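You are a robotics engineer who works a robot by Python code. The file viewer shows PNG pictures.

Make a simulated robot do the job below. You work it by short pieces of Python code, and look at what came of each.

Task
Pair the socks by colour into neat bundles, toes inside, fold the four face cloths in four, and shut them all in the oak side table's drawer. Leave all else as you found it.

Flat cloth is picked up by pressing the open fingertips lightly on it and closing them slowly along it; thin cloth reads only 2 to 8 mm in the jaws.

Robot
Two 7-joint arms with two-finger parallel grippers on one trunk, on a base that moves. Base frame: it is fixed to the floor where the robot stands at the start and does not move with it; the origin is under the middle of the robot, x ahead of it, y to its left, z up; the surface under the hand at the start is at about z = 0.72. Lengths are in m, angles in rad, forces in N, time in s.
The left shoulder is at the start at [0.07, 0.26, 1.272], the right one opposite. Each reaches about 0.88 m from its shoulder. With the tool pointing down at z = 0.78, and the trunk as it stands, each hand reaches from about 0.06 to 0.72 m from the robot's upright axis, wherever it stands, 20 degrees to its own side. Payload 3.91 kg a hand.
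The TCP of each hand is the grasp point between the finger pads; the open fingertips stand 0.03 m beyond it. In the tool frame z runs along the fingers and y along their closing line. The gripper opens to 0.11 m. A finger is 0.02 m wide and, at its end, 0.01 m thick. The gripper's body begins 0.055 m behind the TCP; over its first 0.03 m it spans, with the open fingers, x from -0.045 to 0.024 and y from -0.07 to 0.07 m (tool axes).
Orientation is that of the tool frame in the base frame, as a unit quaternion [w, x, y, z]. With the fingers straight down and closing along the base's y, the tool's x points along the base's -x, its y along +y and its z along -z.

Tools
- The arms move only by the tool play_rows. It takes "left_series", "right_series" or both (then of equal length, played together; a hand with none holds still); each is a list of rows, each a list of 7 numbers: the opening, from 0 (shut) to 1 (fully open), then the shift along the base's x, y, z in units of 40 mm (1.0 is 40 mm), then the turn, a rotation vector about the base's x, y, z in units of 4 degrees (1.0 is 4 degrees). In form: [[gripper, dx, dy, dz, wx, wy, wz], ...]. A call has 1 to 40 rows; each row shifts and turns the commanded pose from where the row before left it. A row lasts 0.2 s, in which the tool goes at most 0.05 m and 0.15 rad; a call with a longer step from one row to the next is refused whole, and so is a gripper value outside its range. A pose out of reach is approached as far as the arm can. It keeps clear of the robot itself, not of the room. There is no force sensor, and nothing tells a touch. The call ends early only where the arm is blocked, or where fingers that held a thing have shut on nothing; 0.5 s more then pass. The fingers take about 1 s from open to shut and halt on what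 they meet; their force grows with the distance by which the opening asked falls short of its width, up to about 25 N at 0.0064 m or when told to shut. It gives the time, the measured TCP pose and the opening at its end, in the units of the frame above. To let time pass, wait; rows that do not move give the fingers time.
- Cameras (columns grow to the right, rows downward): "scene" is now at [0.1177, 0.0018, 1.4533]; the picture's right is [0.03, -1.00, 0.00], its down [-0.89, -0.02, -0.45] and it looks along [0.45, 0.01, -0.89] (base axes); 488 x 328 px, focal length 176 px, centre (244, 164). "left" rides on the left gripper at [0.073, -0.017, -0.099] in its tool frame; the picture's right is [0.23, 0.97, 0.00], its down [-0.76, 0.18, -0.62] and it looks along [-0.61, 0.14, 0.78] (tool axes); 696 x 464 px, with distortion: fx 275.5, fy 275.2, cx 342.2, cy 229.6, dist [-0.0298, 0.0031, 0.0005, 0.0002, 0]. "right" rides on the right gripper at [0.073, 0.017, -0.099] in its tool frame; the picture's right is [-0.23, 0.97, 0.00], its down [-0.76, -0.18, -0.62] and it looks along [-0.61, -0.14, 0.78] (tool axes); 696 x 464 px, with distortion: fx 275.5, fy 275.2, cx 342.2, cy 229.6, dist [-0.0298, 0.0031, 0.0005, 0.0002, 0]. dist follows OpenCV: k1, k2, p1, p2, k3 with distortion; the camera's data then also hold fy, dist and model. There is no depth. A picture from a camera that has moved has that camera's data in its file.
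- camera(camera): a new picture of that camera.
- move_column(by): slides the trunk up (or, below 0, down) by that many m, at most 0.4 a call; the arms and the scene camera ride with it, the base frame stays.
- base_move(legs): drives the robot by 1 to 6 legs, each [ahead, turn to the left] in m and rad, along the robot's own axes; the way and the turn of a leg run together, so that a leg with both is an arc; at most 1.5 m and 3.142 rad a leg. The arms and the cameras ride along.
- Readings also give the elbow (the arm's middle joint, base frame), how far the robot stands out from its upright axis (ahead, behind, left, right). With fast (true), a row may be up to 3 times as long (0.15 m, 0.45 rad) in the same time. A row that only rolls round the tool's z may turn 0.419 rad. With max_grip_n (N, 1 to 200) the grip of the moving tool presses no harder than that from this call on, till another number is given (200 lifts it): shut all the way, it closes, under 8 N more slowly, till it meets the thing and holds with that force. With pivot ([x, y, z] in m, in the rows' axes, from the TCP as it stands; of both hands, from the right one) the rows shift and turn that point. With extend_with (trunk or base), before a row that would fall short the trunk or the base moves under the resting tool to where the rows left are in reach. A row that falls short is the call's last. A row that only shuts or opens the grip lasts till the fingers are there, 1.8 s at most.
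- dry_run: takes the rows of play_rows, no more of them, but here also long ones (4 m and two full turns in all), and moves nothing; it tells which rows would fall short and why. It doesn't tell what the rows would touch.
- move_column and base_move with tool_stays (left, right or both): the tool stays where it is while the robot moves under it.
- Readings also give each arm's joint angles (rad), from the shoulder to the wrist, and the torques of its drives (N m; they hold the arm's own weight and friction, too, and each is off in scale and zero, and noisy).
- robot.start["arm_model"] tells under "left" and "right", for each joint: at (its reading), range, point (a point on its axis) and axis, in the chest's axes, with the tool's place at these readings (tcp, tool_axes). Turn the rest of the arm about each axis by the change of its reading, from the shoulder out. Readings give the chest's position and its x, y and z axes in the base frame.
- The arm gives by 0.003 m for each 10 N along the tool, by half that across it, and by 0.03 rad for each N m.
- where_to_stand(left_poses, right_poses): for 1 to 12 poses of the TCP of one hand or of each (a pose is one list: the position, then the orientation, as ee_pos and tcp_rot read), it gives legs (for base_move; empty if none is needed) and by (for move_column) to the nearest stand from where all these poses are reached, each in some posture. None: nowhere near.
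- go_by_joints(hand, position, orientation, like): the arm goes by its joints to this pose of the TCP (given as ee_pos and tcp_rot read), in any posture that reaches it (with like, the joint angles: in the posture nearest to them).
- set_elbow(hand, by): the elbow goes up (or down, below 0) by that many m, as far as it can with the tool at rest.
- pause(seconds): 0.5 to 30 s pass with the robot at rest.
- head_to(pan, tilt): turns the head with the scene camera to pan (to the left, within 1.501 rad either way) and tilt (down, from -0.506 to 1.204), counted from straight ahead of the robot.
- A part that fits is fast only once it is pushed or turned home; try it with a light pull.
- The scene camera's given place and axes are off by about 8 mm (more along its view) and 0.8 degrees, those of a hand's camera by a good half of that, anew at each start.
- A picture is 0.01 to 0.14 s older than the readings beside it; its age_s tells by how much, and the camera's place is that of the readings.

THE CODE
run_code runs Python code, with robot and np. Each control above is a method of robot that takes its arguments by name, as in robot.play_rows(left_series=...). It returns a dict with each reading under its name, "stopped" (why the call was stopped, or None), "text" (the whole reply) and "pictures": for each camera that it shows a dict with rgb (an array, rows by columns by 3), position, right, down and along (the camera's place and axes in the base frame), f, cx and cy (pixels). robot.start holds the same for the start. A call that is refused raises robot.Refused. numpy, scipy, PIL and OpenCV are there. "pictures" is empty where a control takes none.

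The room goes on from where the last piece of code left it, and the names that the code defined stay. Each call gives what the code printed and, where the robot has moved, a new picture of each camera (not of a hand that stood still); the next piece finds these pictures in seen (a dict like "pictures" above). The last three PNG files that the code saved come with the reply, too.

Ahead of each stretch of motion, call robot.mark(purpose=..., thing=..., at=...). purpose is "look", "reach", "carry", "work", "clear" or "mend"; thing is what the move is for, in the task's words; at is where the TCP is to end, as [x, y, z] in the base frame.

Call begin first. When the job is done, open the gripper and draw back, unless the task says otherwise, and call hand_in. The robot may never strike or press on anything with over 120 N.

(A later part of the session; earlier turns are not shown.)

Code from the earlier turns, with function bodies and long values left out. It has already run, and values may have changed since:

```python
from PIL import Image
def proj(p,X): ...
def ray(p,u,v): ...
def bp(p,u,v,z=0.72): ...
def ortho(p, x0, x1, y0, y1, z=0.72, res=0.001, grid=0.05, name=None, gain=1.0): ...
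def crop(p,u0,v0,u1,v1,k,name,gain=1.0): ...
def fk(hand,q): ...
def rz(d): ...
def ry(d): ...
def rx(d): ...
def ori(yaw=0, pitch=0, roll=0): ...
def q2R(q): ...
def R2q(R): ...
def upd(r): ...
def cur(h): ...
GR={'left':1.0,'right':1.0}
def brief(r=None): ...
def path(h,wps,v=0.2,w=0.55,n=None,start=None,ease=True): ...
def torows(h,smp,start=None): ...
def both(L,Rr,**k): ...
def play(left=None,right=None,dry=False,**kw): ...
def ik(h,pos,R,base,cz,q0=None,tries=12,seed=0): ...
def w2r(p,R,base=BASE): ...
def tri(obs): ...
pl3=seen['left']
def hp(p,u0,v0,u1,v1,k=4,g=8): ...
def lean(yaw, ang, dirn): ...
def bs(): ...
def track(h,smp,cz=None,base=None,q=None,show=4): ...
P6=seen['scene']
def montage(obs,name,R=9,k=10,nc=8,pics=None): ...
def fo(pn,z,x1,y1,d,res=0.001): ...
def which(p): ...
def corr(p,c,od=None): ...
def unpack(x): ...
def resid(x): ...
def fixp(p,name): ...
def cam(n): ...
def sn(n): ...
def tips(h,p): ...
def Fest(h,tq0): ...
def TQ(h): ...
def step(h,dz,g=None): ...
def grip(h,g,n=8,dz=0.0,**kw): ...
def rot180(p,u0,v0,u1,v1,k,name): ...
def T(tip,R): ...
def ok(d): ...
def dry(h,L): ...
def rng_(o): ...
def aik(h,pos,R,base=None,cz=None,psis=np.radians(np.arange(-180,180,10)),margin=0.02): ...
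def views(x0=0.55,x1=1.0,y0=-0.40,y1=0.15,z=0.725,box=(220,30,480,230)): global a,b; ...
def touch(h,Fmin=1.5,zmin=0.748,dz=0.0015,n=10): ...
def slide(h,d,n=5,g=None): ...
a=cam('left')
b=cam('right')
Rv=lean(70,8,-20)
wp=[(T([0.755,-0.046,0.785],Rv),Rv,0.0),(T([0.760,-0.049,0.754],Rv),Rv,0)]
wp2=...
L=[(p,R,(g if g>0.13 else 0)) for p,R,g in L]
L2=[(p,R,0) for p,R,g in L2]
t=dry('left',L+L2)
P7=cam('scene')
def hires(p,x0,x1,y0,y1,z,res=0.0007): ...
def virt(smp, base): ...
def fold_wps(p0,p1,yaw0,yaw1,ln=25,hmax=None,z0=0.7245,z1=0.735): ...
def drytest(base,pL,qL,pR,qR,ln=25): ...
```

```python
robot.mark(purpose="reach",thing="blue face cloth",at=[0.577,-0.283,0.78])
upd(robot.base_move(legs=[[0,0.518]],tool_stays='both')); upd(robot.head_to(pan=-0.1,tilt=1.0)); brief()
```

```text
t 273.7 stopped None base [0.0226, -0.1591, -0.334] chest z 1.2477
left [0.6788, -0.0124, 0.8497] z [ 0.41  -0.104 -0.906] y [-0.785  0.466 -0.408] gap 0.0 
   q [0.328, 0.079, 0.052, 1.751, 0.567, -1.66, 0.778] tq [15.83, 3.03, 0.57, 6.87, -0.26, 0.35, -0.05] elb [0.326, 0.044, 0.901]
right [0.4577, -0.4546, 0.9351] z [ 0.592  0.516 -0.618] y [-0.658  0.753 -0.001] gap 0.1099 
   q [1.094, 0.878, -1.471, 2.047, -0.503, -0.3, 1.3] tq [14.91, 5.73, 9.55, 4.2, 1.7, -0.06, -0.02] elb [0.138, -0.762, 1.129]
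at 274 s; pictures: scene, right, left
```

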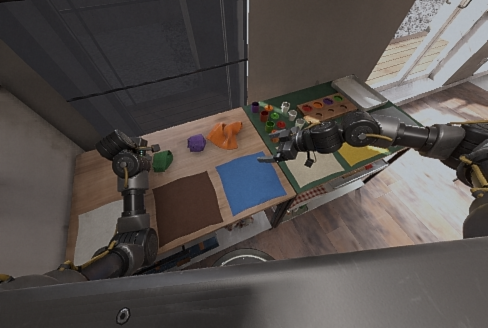

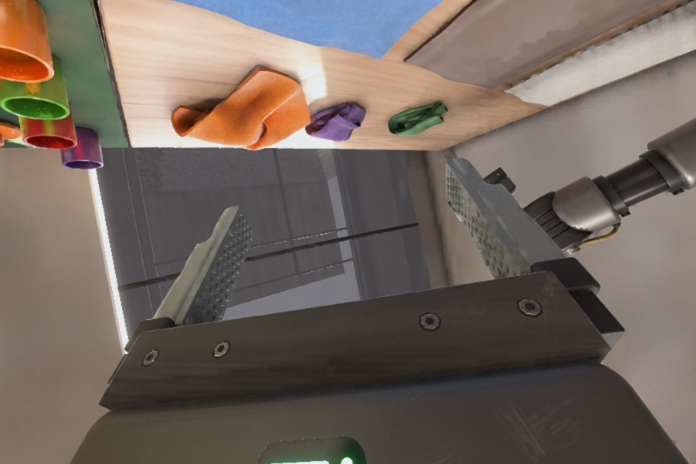

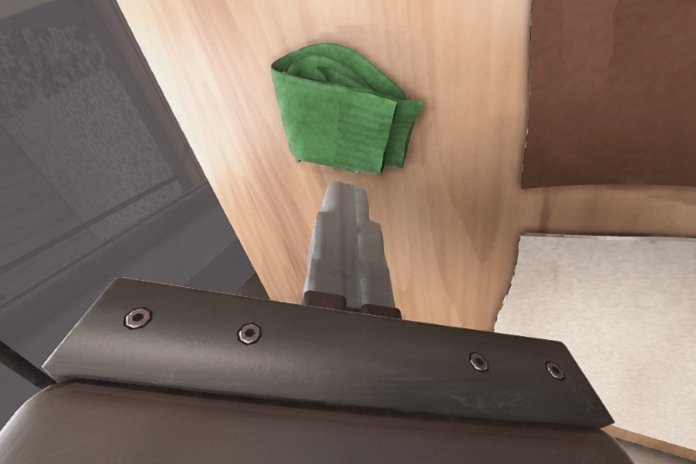

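```python
Rb=ori(87)
GR['left']=0.13
L,Rr=both([([0.62,-0.17,0.85],lean(78,12,-20),0.3),([0.575,-0.281,0.775],Rb,0.32)],[([0.53,-0.475,0.87],lean(70,20,30),0.6),([0.565,-0.484,0.775],Rb,0.32)],v=0.15,w=0.5)
d=play(L,Rr,dry=True)
def views2(x0,x1,y0,y1,z=0.7255,res=0.0005):
    global a,b
    a=cam('left'); b=cam('right'); ortho(a,x0,x1,y0,y1,z=z,name='a.png',res=res); ortho(b,x0,x1,y0,y1,z=z,name='b.png',res=res)
if ok(d):
    play(L,Rr); brief(); views2(0.3,0.7,-0.6,-0.15)
```

```text
dry: [15, 15] every row is in reach
left err mm [-0.1 -0.1  0.1] deg 0.11
right err mm [-0.4  0.3 -0.2] deg 0.16
t 277.5 stopped None base [0.0226, -0.1591, -0.334] chest z 1.2477
left [0.5749, -0.2811, 0.7751] z [-0.001 -0.001 -1.   ] y [-0.999  0.052  0.001] gap 0.0335 
   q [0.553, -0.19, -0.522, 1.143, 0.724, -1.761, 1.677] tq [18.61, -6.39, 0.78, 7.01, 0.0, 0.06, -0.07] elb [0.3499, -0.089, 0.948]
right [0.5646, -0.4837, 0.7748] z [ 0.003 -0.    -1.   ] y [-0.999  0.052 -0.003] gap 0.0343 
   q [1.318, 0.014, -1.979, 0.716, -1.105, 0.129, 0.501] tq [22.52, 1.27, 5.47, 0.29, 0.01, -0.38, 0.01] elb [0.354, -0.525, 1.141]
at 277 s; pictures: scene, right, left, a.png, b.png
```

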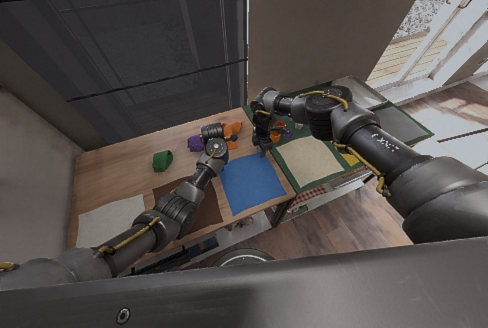

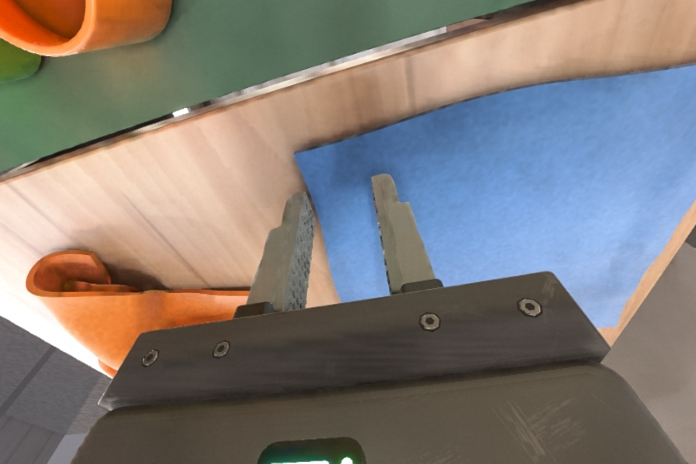

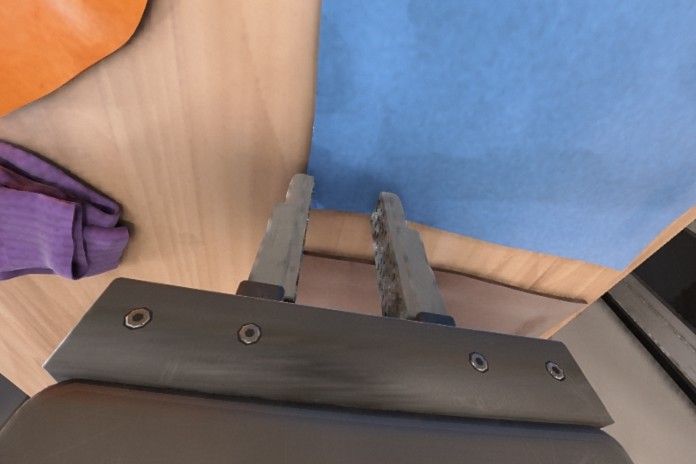

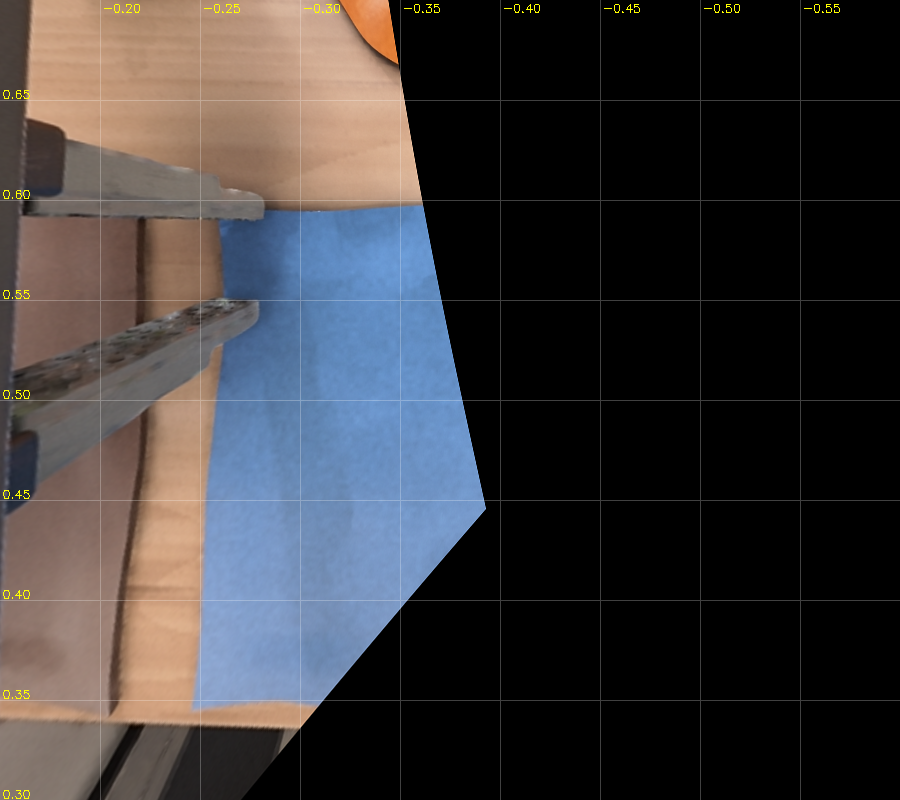

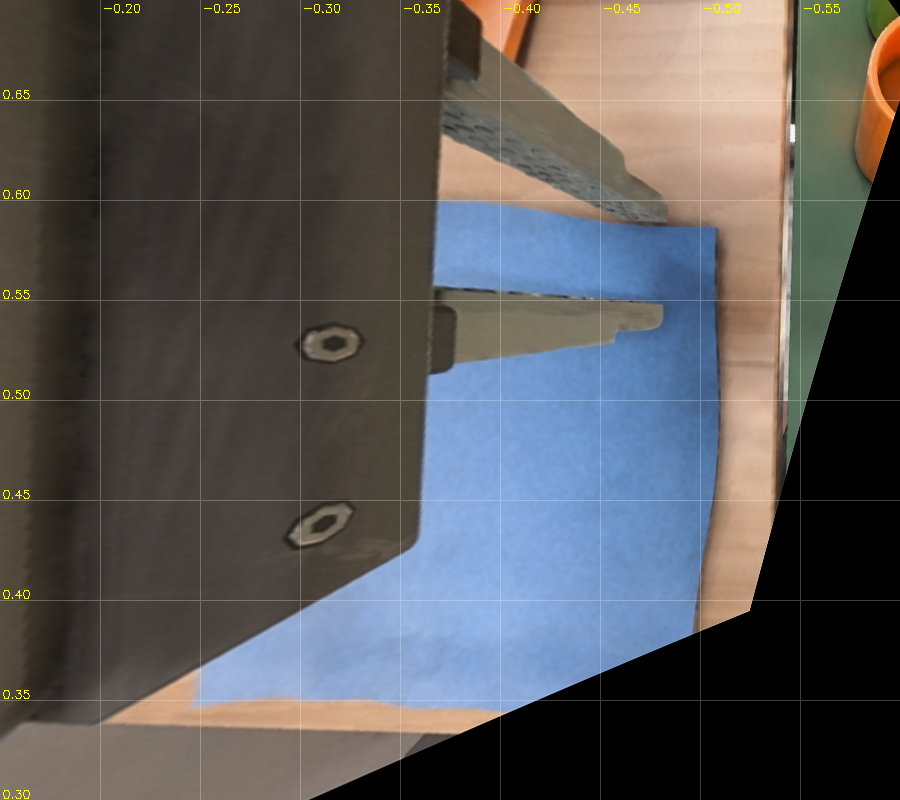

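```python
def touch2(Fmin=2.0,dz=0.0012,n=8,zmin=0.749):
    tq={h:TQ(h) for h in ('left','right')}; done={h:False for h in tq}; log=[]
    for i in range(n):
        rows={h+'_series':[[GR[h],0,0,0 if done[h] else -dz/0.04,0,0,0]] for h in tq}
        upd(robot.play_rows(**rows)); l=[]
        for h in tq:
            F=Fest(h,tq[h]); z=cur(h)[0][2]; l+=[float(z),round(F,1)]
            if F>Fmin or z<zmin: done[h]=True
        log.append(l)
        if all(done.values()): break
    print(log); return tq
def grip2(g,n=6,d=(0,0,0)):
    rows={}
    for h in ('left','right'):
        gs=np.linspace(GR[h],g,n+1)[1:]
        if g==0: gs=np.array([x if x>0.125 else 0 for x in gs])
        rows[h+'_series']=[[float(x)]+[v/0.04/n for v in d]+[0,0,0] for x in gs]; GR[h]=g
    upd(robot.play_rows(**rows))
L,Rr=both([([0.5725,-0.282,0.759],Rb,0.30)],[([0.5645,-0.485,0.759],Rb,0.30)],v=0.05)
play(L,Rr); tq=touch2(); brief()
```

```text
left err mm [ 0.2  0.  -0.1] deg 0.11
right err mm [ 0.7 -0.9  1. ] deg 0.16
[[0.7576, -0.3, 0.7583, -1.8], [0.7563, -0.3, 0.7569, -1.5], [0.7553, 0.2, 0.7556, -0.7], [0.7546, 0.4, 0.7547, -0.3], [0.7543, 1.4, 0.7544, 0.5], [0.754, 3.3, 0.7539, 2.6]]
t 281.7 stopped None base [0.0226, -0.1591, -0.334] chest z 1.2478
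left [0.5724, -0.2819, 0.754] z [-0.001 -0.001 -1.   ] y [-0.999  0.052  0.001] gap 0.0335 
   q [0.538, -0.218, -0.473, 1.08, 0.707, -1.679, 1.663] tq [17.02, -6.67, 0.41, 5.31, -0.08, 0.04, -0.03] elb [0.342, -0.096, 0.947]
right [0.5643, -0.4854, 0.7539] z [ 0.001  0.001 -1.   ] y [-0.999  0.052 -0.001] gap 0.0316 
   q [1.272, -0.028, -2.018, 0.599, -1.072, 0.171, 0.457] tq [20.53, 0.24, 3.96, -0.28, 0.0, -0.25, -0.08] elb [0.352, -0.508, 1.124]
at 282 s; pictures: scene, right, left
```

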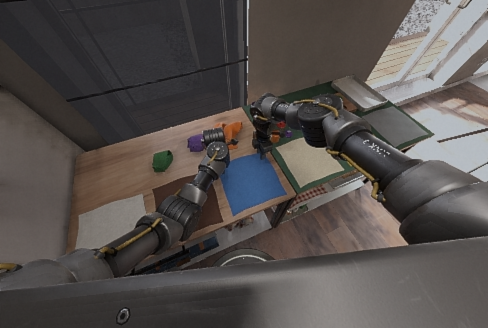

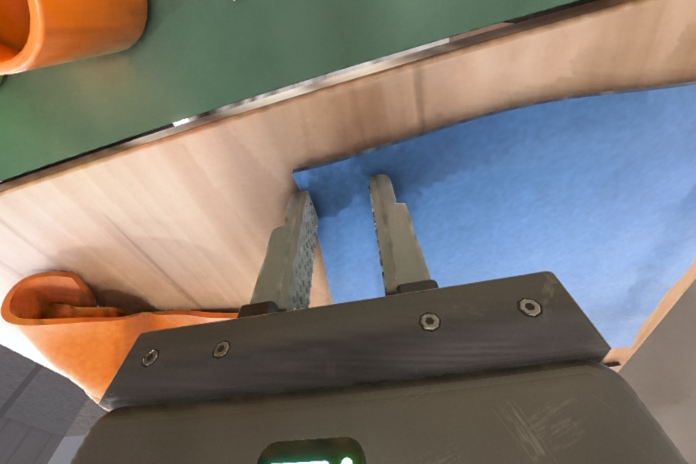

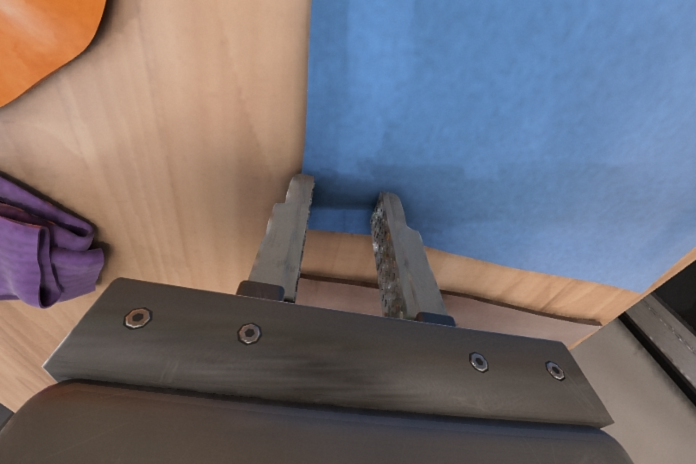

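```python
robot.mark(purpose="work",thing="blue face cloth",at=[0.40,-0.272,0.765])
grip2(0,n=6); brief(); views2(0.3,0.7,-0.6,-0.15)
```

```text
t 283.9 stopped None base [0.0226, -0.1591, -0.334] chest z 1.2477
left [0.572, -0.2821, 0.7554] z [ 0.008 -0.    -1.   ] y [-0.999  0.054 -0.008] gap 0.0078 
   q [0.536, -0.215, -0.487, 1.091, 0.712, -1.681, 1.667] tq [15.19, -5.17, 0.55, 4.43, 0.05, 0.03, -0.05] elb [0.341, -0.095, 0.946]
right [0.5644, -0.4852, 0.7543] z [ 0.003 -0.    -1.   ] y [-0.999  0.052 -0.003] gap 0.0078 
   q [1.272, -0.03, -2.018, 0.597, -1.072, 0.171, 0.456] tq [20.41, 1.13, 4.14, -0.17, -0.05, -0.41, -0.04] elb [0.353, -0.508, 1.124]
at 284 s; pictures: scene, right, left, a.png, b.png
```

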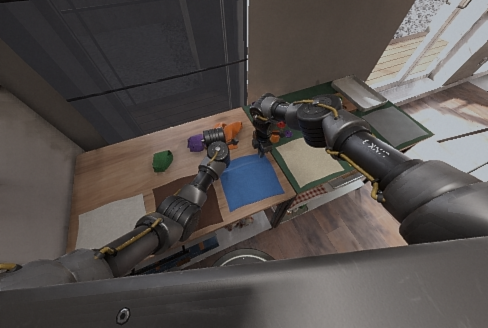

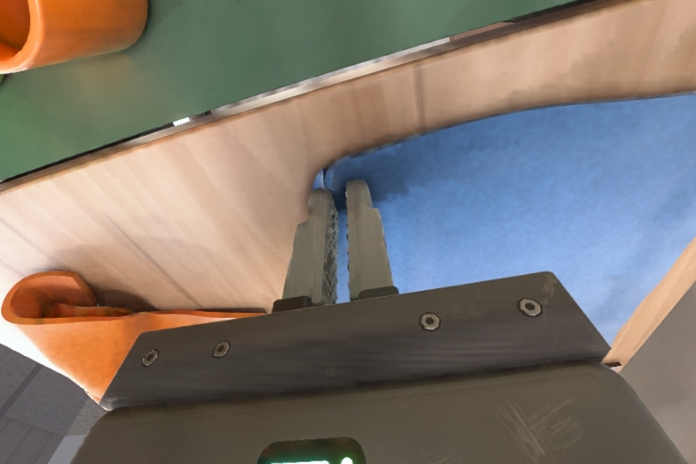

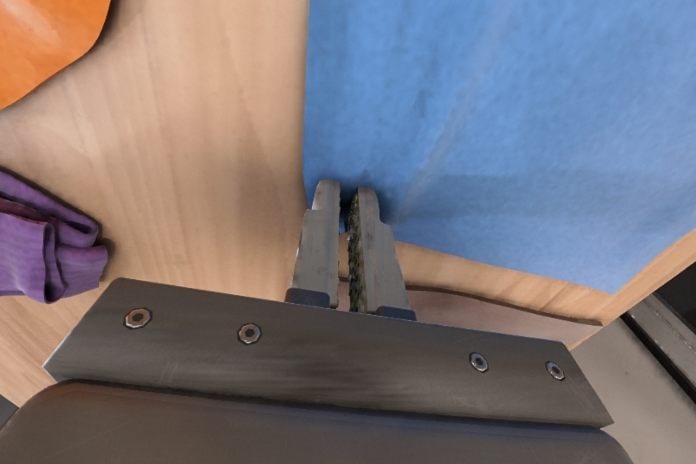

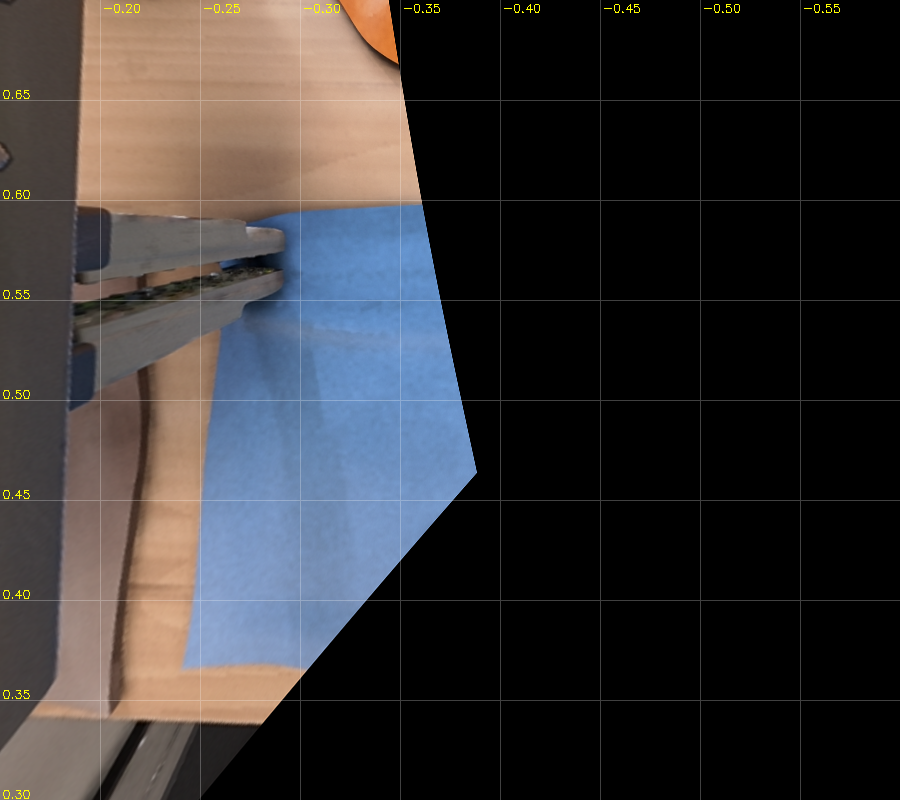

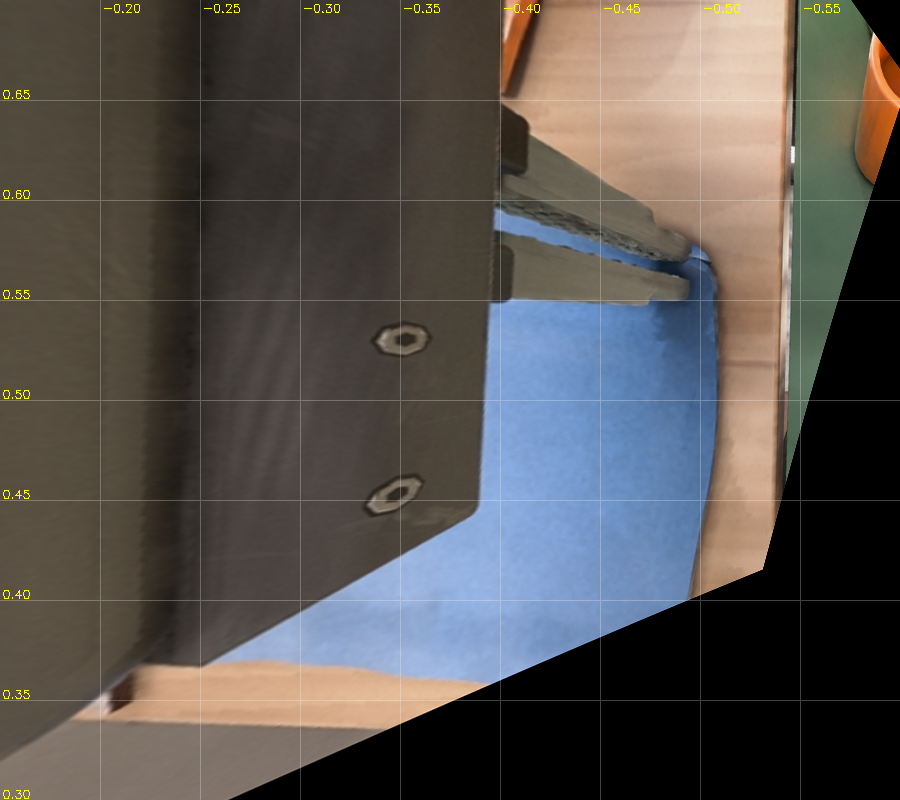

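```python
wl=fold_wps(cur('left')[0],(0.405,-0.268),87,87,25,hmax=0.085,z1=0.737); wr=fold_wps(cur('right')[0],(0.391,-0.471),87,87,25,hmax=0.085,z1=0.737)
L,Rr=both(wl,wr,v=0.08); d=play(L,Rr,dry=True)
if ok(d):
    L,Rr=both(wl[:3],wr[:3],v=0.08); play(L,Rr); brief()
```

```text
dry: [20, 20] every row is in reach
left err mm [ 0.4 -0.  -3.3] deg 0.58
right err mm [ 0.4 -0.4 -2.1] deg 0.2
t 286.6 stopped None base [0.0226, -0.1591, -0.334] chest z 1.2475
left [0.4785, -0.2742, 0.8418] z [ 0.227 -0.02  -0.974] y [-0.972  0.052 -0.228] gap 0.0041 
   q [0.548, 0.089, -1.115, 1.768, 0.785, -2.007, 2.18] tq [15.02, -4.65, 4.77, 5.13, 0.16, -0.02, -0.08] elb [0.373, 0.0, 0.931]
right [0.4675, -0.4776, 0.843] z [ 0.236 -0.017 -0.972] y [-0.971  0.048 -0.236] gap 0.0032 
   q [1.401, 0.424, -1.843, 1.737, -1.127, -0.41, 0.977] tq [19.08, 2.59, 8.22, 1.76, -0.01, -0.62, -0.11] elb [0.292, -0.664, 1.179]
at 287 s; pictures: scene, right, left
```

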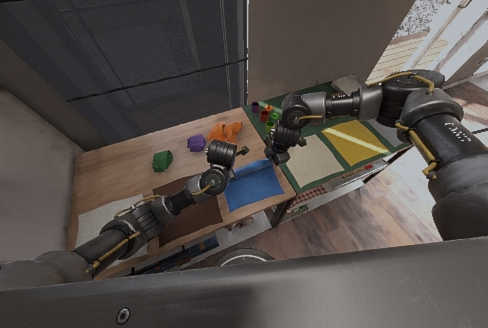

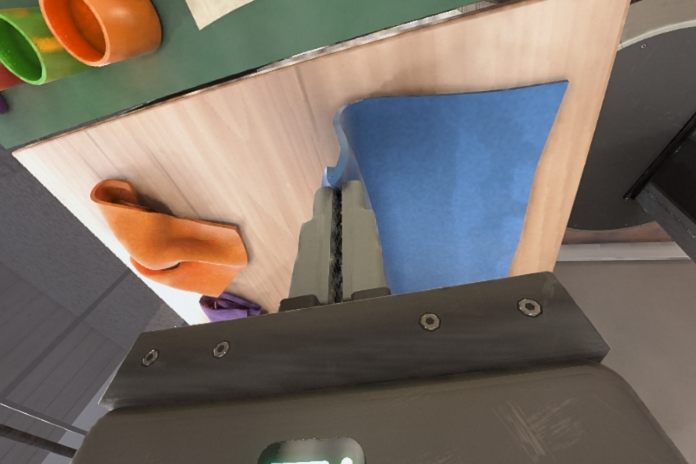

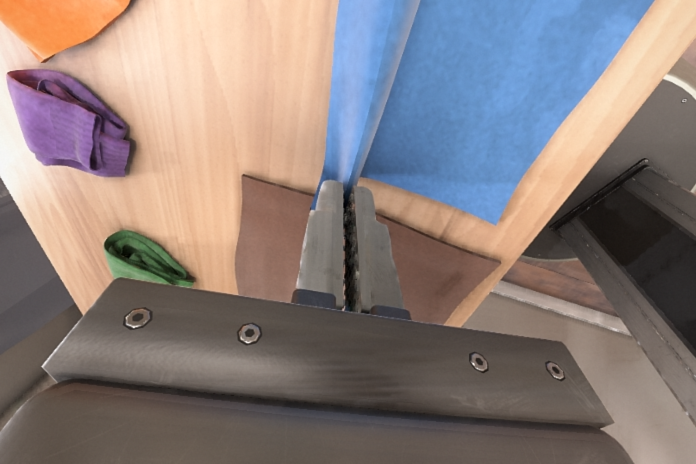

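```python
a=sn('left'); b=sn('right')
print('near-left',bp(a,498,225,0.7255),'near-right',bp(b,568,83,0.7255))
crop(b,290,80,420,220,7,'a.png'); crop(a,280,120,410,240,7,'b.png')
```

```text
near-left [ 0.36278999 -0.24079635  0.7255    ] near-right [ 0.34537261 -0.48583817  0.7255    ]
at 287 s; pictures: a.png, b.png
```

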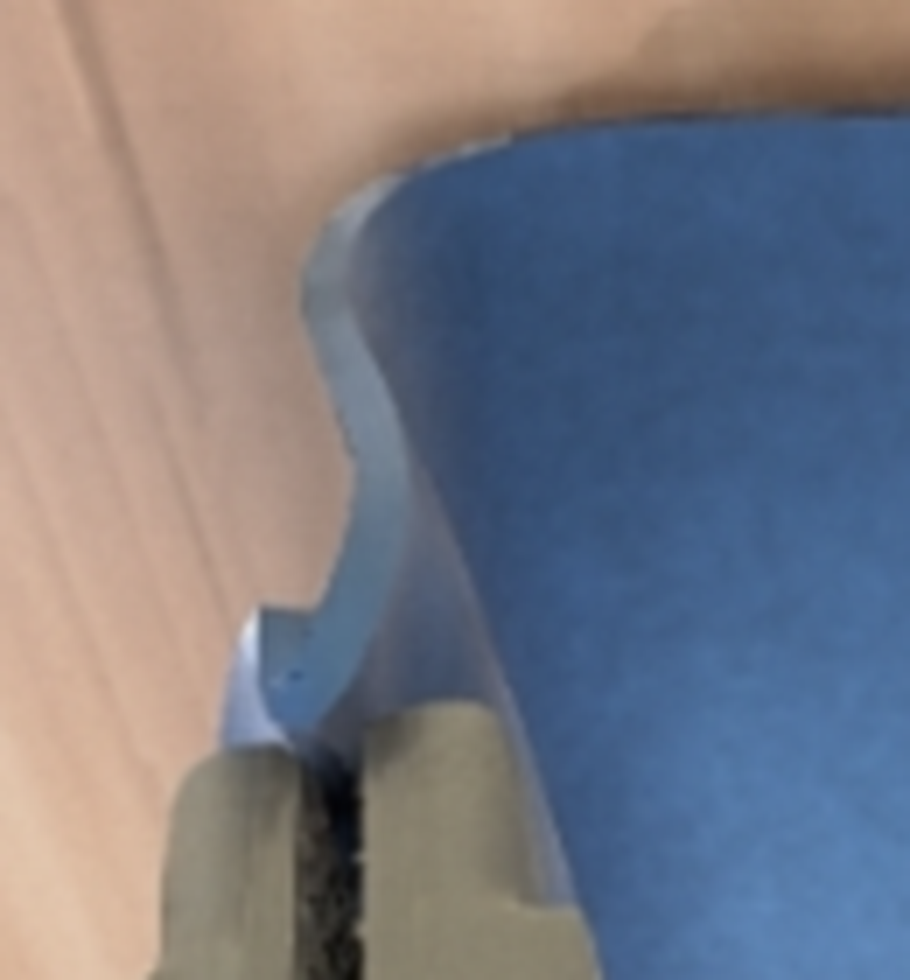

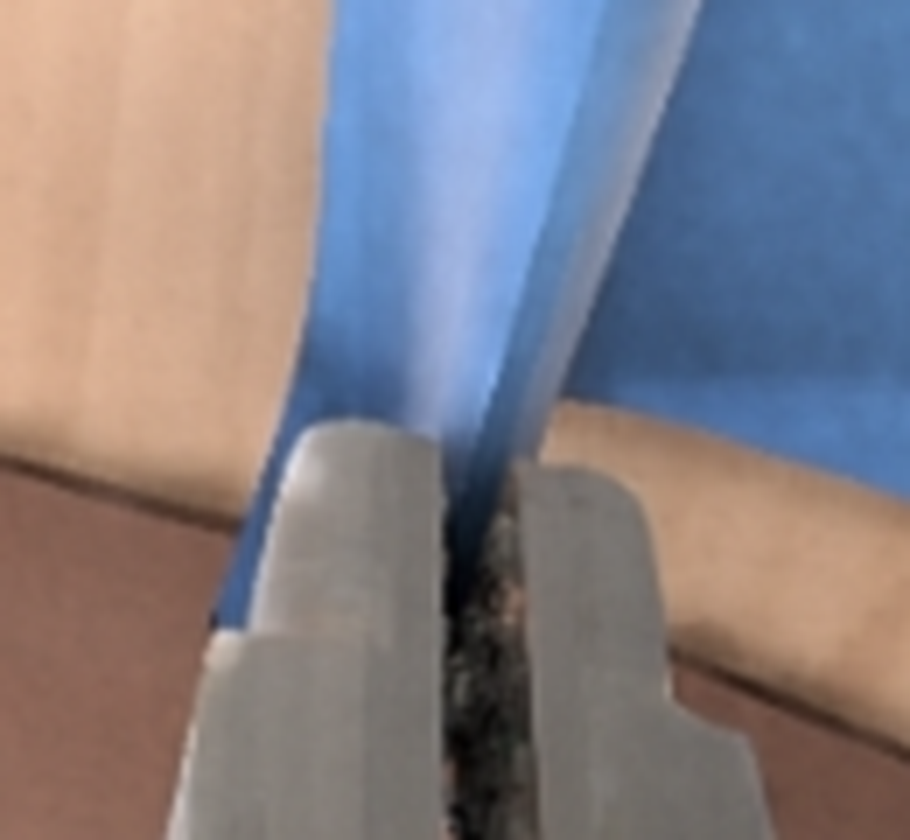

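```python
wl=fold_wps((0.572,-0.282),(0.390,-0.266),87,87,25,hmax=0.085,z1=0.738); wr=fold_wps((0.5644,-0.485),(0.375,-0.467),87,87,25,hmax=0.085,z1=0.738)
L,Rr=both(wl[3:],wr[3:],v=0.07); d=play(L,Rr,dry=True)
if ok(d):
    play(L,Rr); brief(); views2(0.28,0.6,-0.56,-0.18,z=0.73,res=0.0004)
```

```text
dry: [13, 13] every row is in reach
left err mm [ 0.1 -0.2  0.5] deg 0.26
right err mm [-0.3  0.   0.3] deg 0.15
t 289.6 stopped None base [0.0226, -0.1591, -0.334] chest z 1.2469
left [0.3775, -0.2651, 0.7657] z [ 0.424 -0.038 -0.905] y [-0.904  0.042 -0.426] gap 0.0038 
   q [0.586, 0.171, -1.677, 1.841, 0.675, -1.81, 2.833] tq [11.41, -3.67, 4.49, 4.9, 0.43, 0.02, 0.03] elb [0.38, 0.028, 0.93]
right [0.3621, -0.4658, 0.7655] z [ 0.42  -0.041 -0.907] y [-0.905  0.046 -0.422] gap 0.0032 
   q [1.145, 0.569, -1.965, 2.014, -0.827, -0.963, 0.888] tq [14.05, 4.82, 6.19, 4.28, 0.18, -0.79, -0.06] elb [0.227, -0.696, 1.098]
at 290 s; pictures: scene, right, left, a.png, b.png
```

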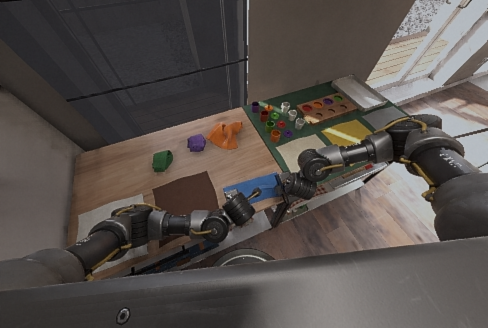

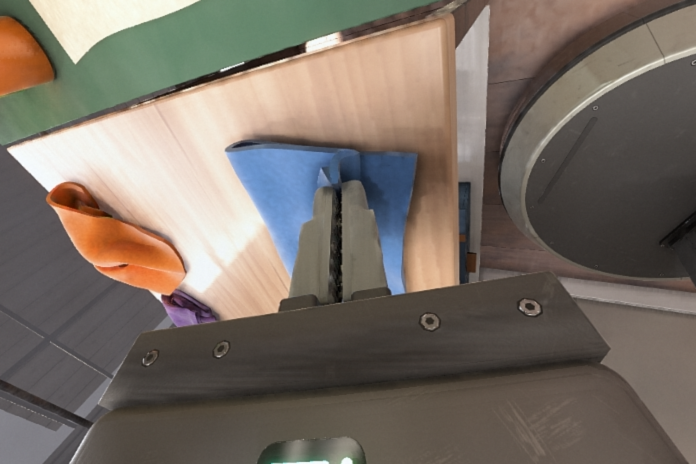

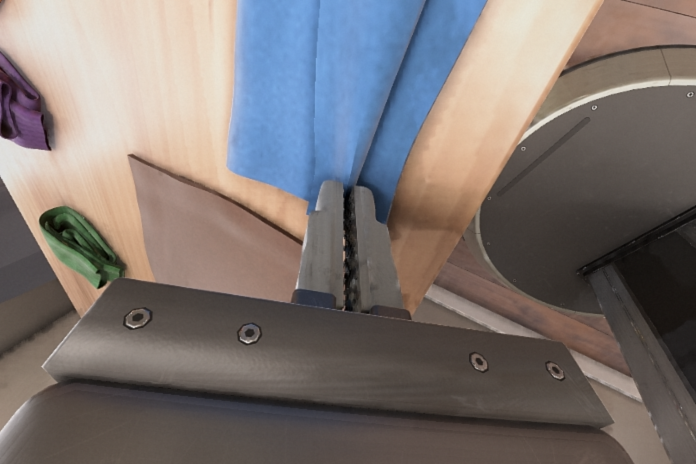

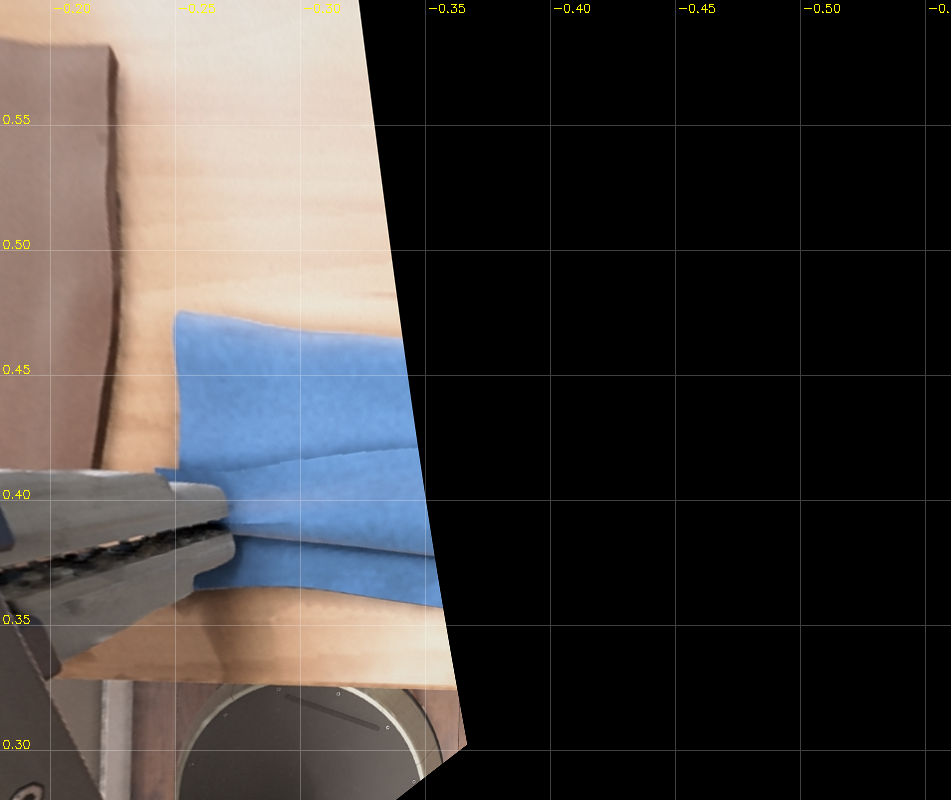

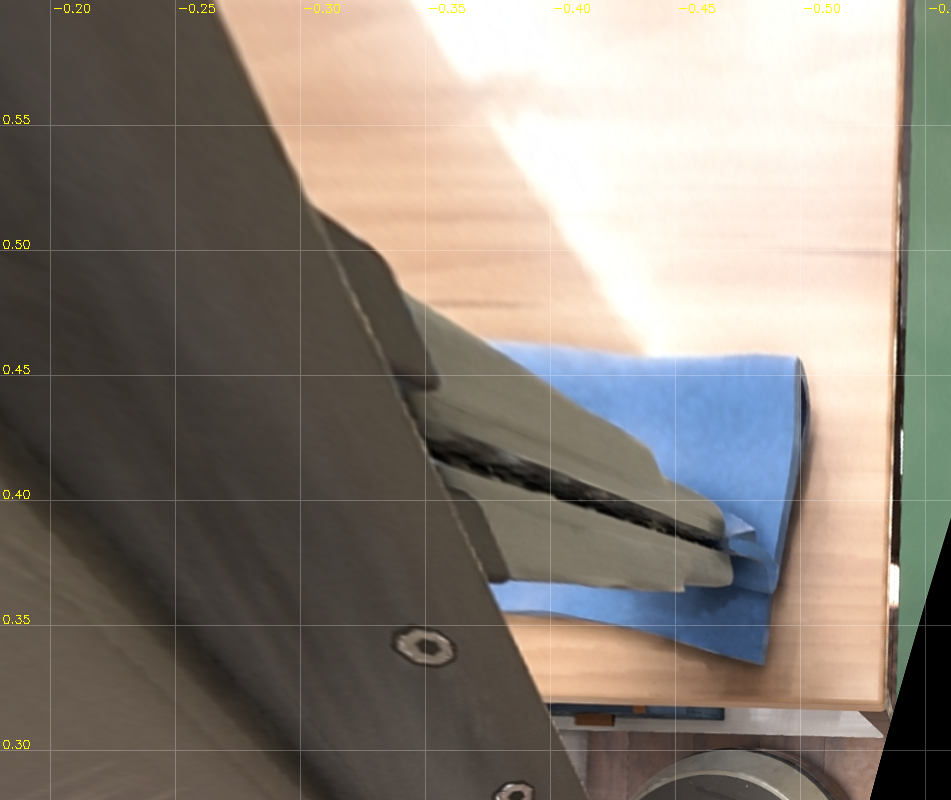

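```python
robot.mark(purpose="clear",thing="blue face cloth",at=[0.38,-0.266,0.80])
Rl=lean(87,25,-4)
def up(h,d,R,g): 
    P,R0_=cur(h); return (T(P+R0_[:,2]*0.03+np.array(d),R),R,g)
wl=[up('left',[0.003,0,0.006],Rl,0.25),up('left',[0.008,0,0.035],Rl,0.28)]; wr=[up('right',[0.003,0,0.006],Rl,0.25),up('right',[0.008,0,0.035],Rl,0.28)]
GR['left']=GR['right']=0.13
L,Rr=both(wl,wr,v=0.025); d=play(L,Rr,dry=True)
if ok(d):
    play(L,Rr); brief(); views2(0.28,0.6,-0.56,-0.18,z=0.73,res=0.0004)
```

```text
dry: [9, 9] every row is in reach
left err mm [ 0.6 -0.  -0.4] deg 0.18
right err mm [ 0.5  0.2 -0.4] deg 0.22
t 291.9 stopped None base [0.0226, -0.1591, -0.334] chest z 1.2485
left [0.3862, -0.2654, 0.8003] z [ 0.419 -0.028 -0.907] y [-0.906  0.046 -0.42 ] gap 0.0313 
   q [0.632, 0.173, -1.646, 1.915, 0.661, -1.906, 2.817] tq [12.88, -4.43, 5.25, 5.31, 0.38, 0.17, -0.03] elb [0.394, 0.024, 0.942]
right [0.3706, -0.4659, 0.8001] z [ 0.422 -0.033 -0.906] y [-0.905  0.045 -0.423] gap 0.0313 
   q [1.229, 0.553, -1.95, 2.08, -0.97, -0.923, 1.042] tq [15.82, 2.6, 7.58, 4.71, 0.32, -0.64, -0.01] elb [0.242, -0.695, 1.125]
at 292 s; pictures: scene, right, left, a.png, b.png
```

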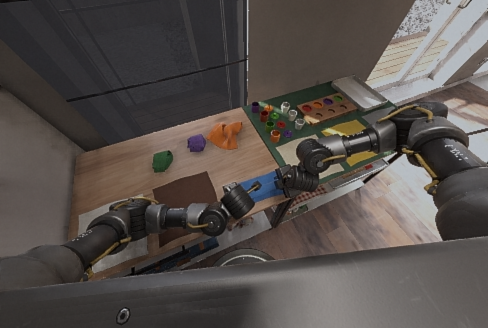

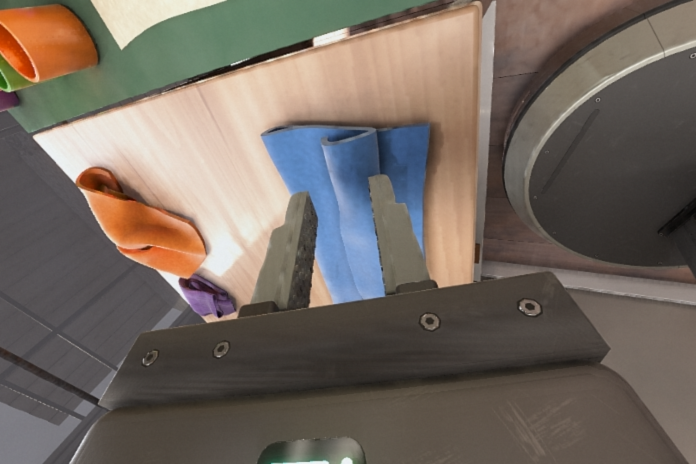

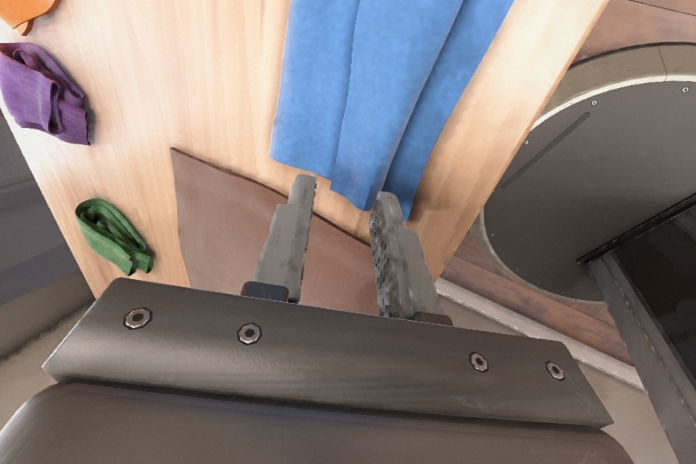

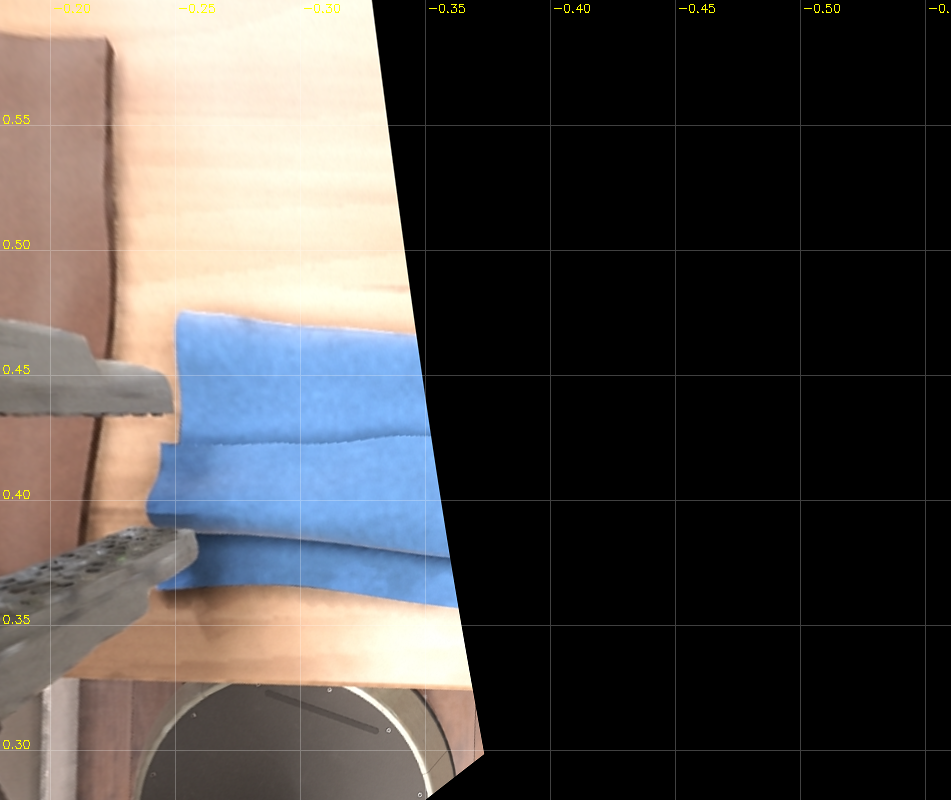

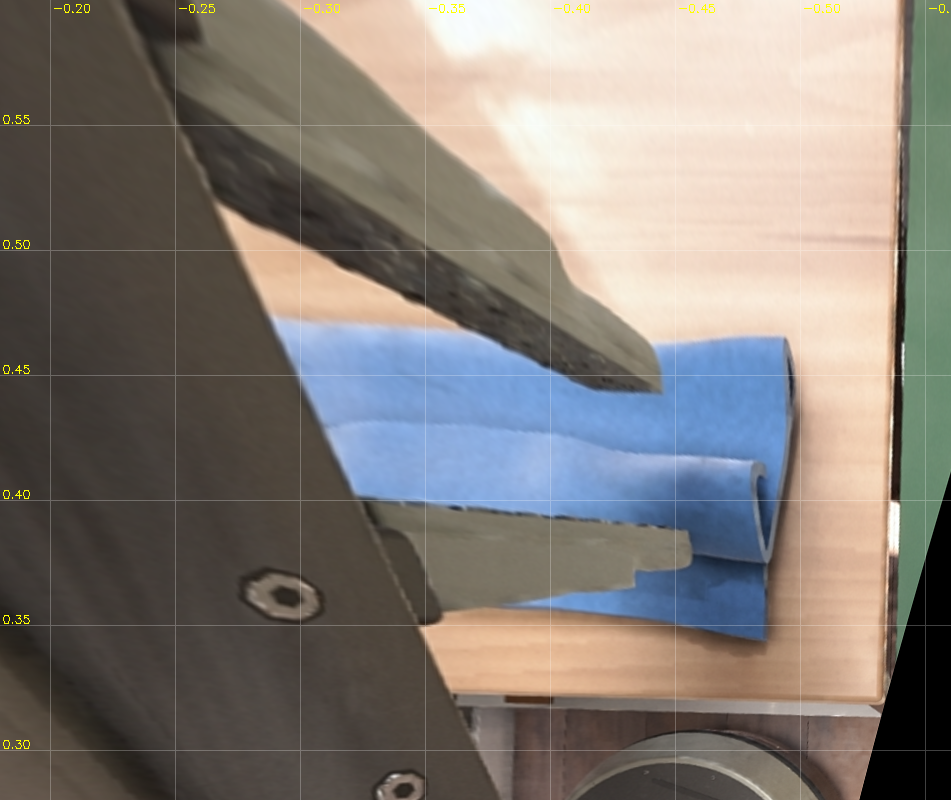

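```python
print(brief())
views2(0.28,0.58,-0.56,-0.18,0.735,0.0005)
s=cam('scene')
crop(s,0,0,488,328,2,'c.png')
```

```text
t 291.9 stopped None base [0.0226, -0.1591, -0.334] chest z 1.2485
left [0.3862, -0.2654, 0.8003] z [ 0.419 -0.028 -0.907] y [-0.906  0.046 -0.42 ] gap 0.0313 
   q [0.632, 0.173, -1.646, 1.915, 0.661, -1.906, 2.817] tq [12.88, -4.43, 5.25, 5.31, 0.38, 0.17, -0.03] elb [0.394, 0.024, 0.942]
right [0.3706, -0.4659, 0.8001] z [ 0.422 -0.033 -0.906] y [-0.905  0.045 -0.423] gap 0.0313 
   q [1.229, 0.553, -1.95, 2.08, -0.97, -0.923, 1.042] tq [15.82, 2.6, 7.58, 4.71, 0.32, -0.64, -0.01] elb [0.242, -0.695, 1.125]
None
at 292 s; pictures: a.png, b.png, c.png
```

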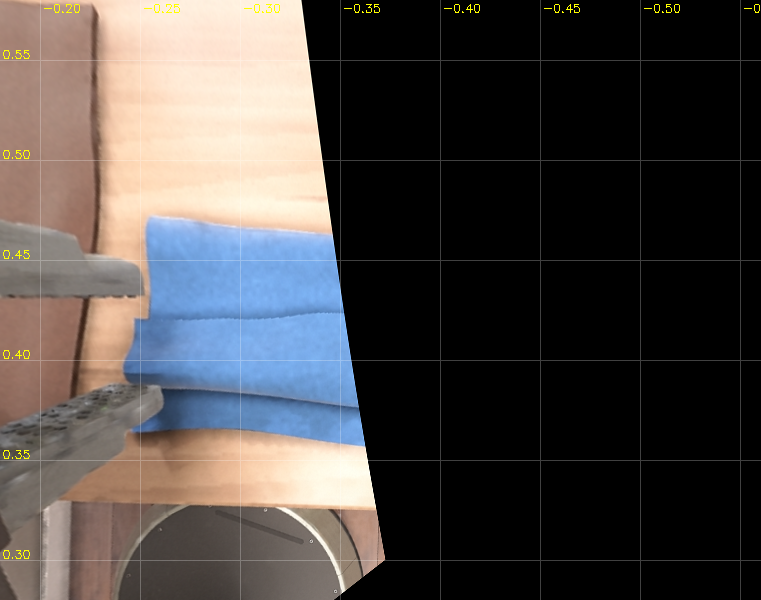

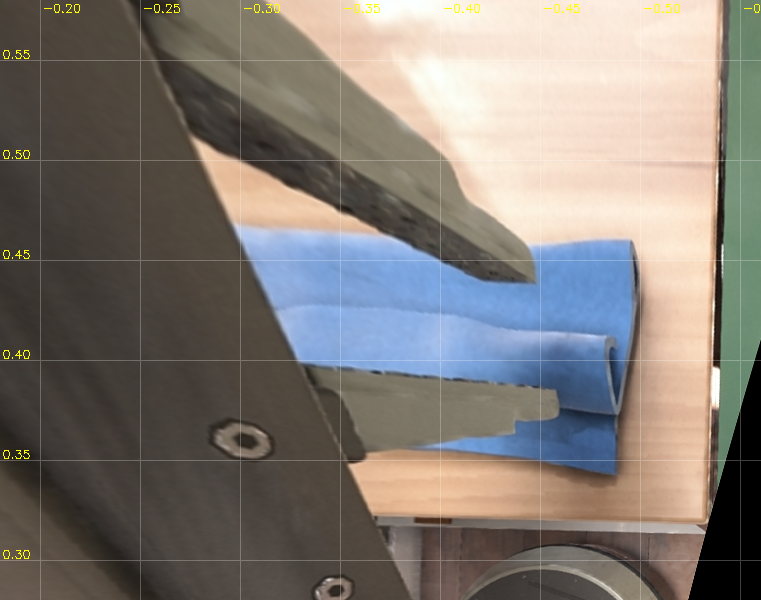

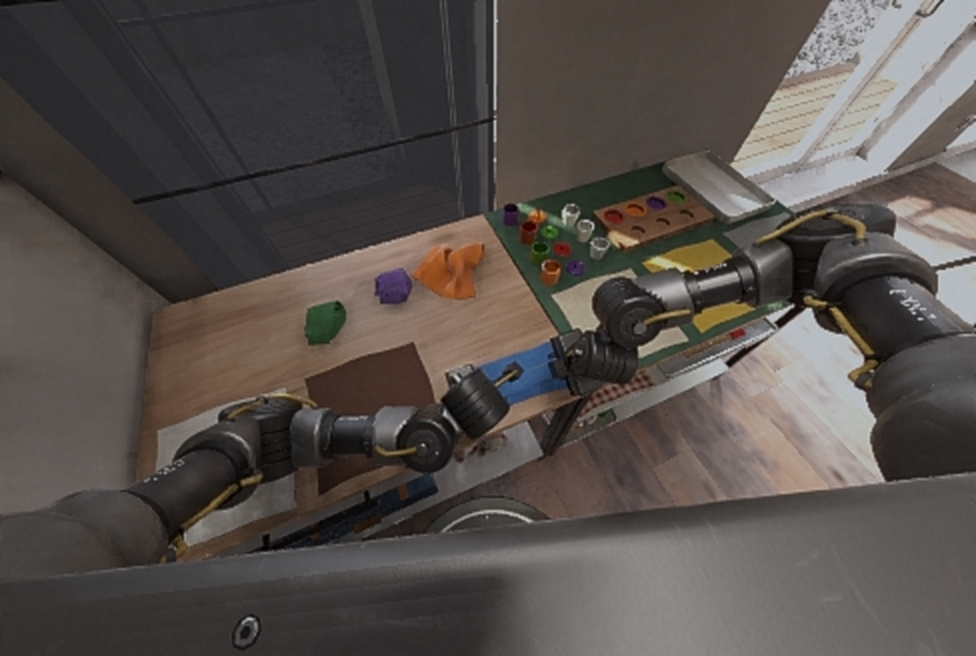

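```python
crop(a,0,0,696,464,2,'a.png'); crop(b,0,0,696,464,2,'b.png')
print(a['position'],b['position'])
```

```text
[ 0.35773606 -0.33923908  0.89326739] [ 0.30928261 -0.54001788  0.88234353]
at 292 s; pictures: a.png, b.png
```

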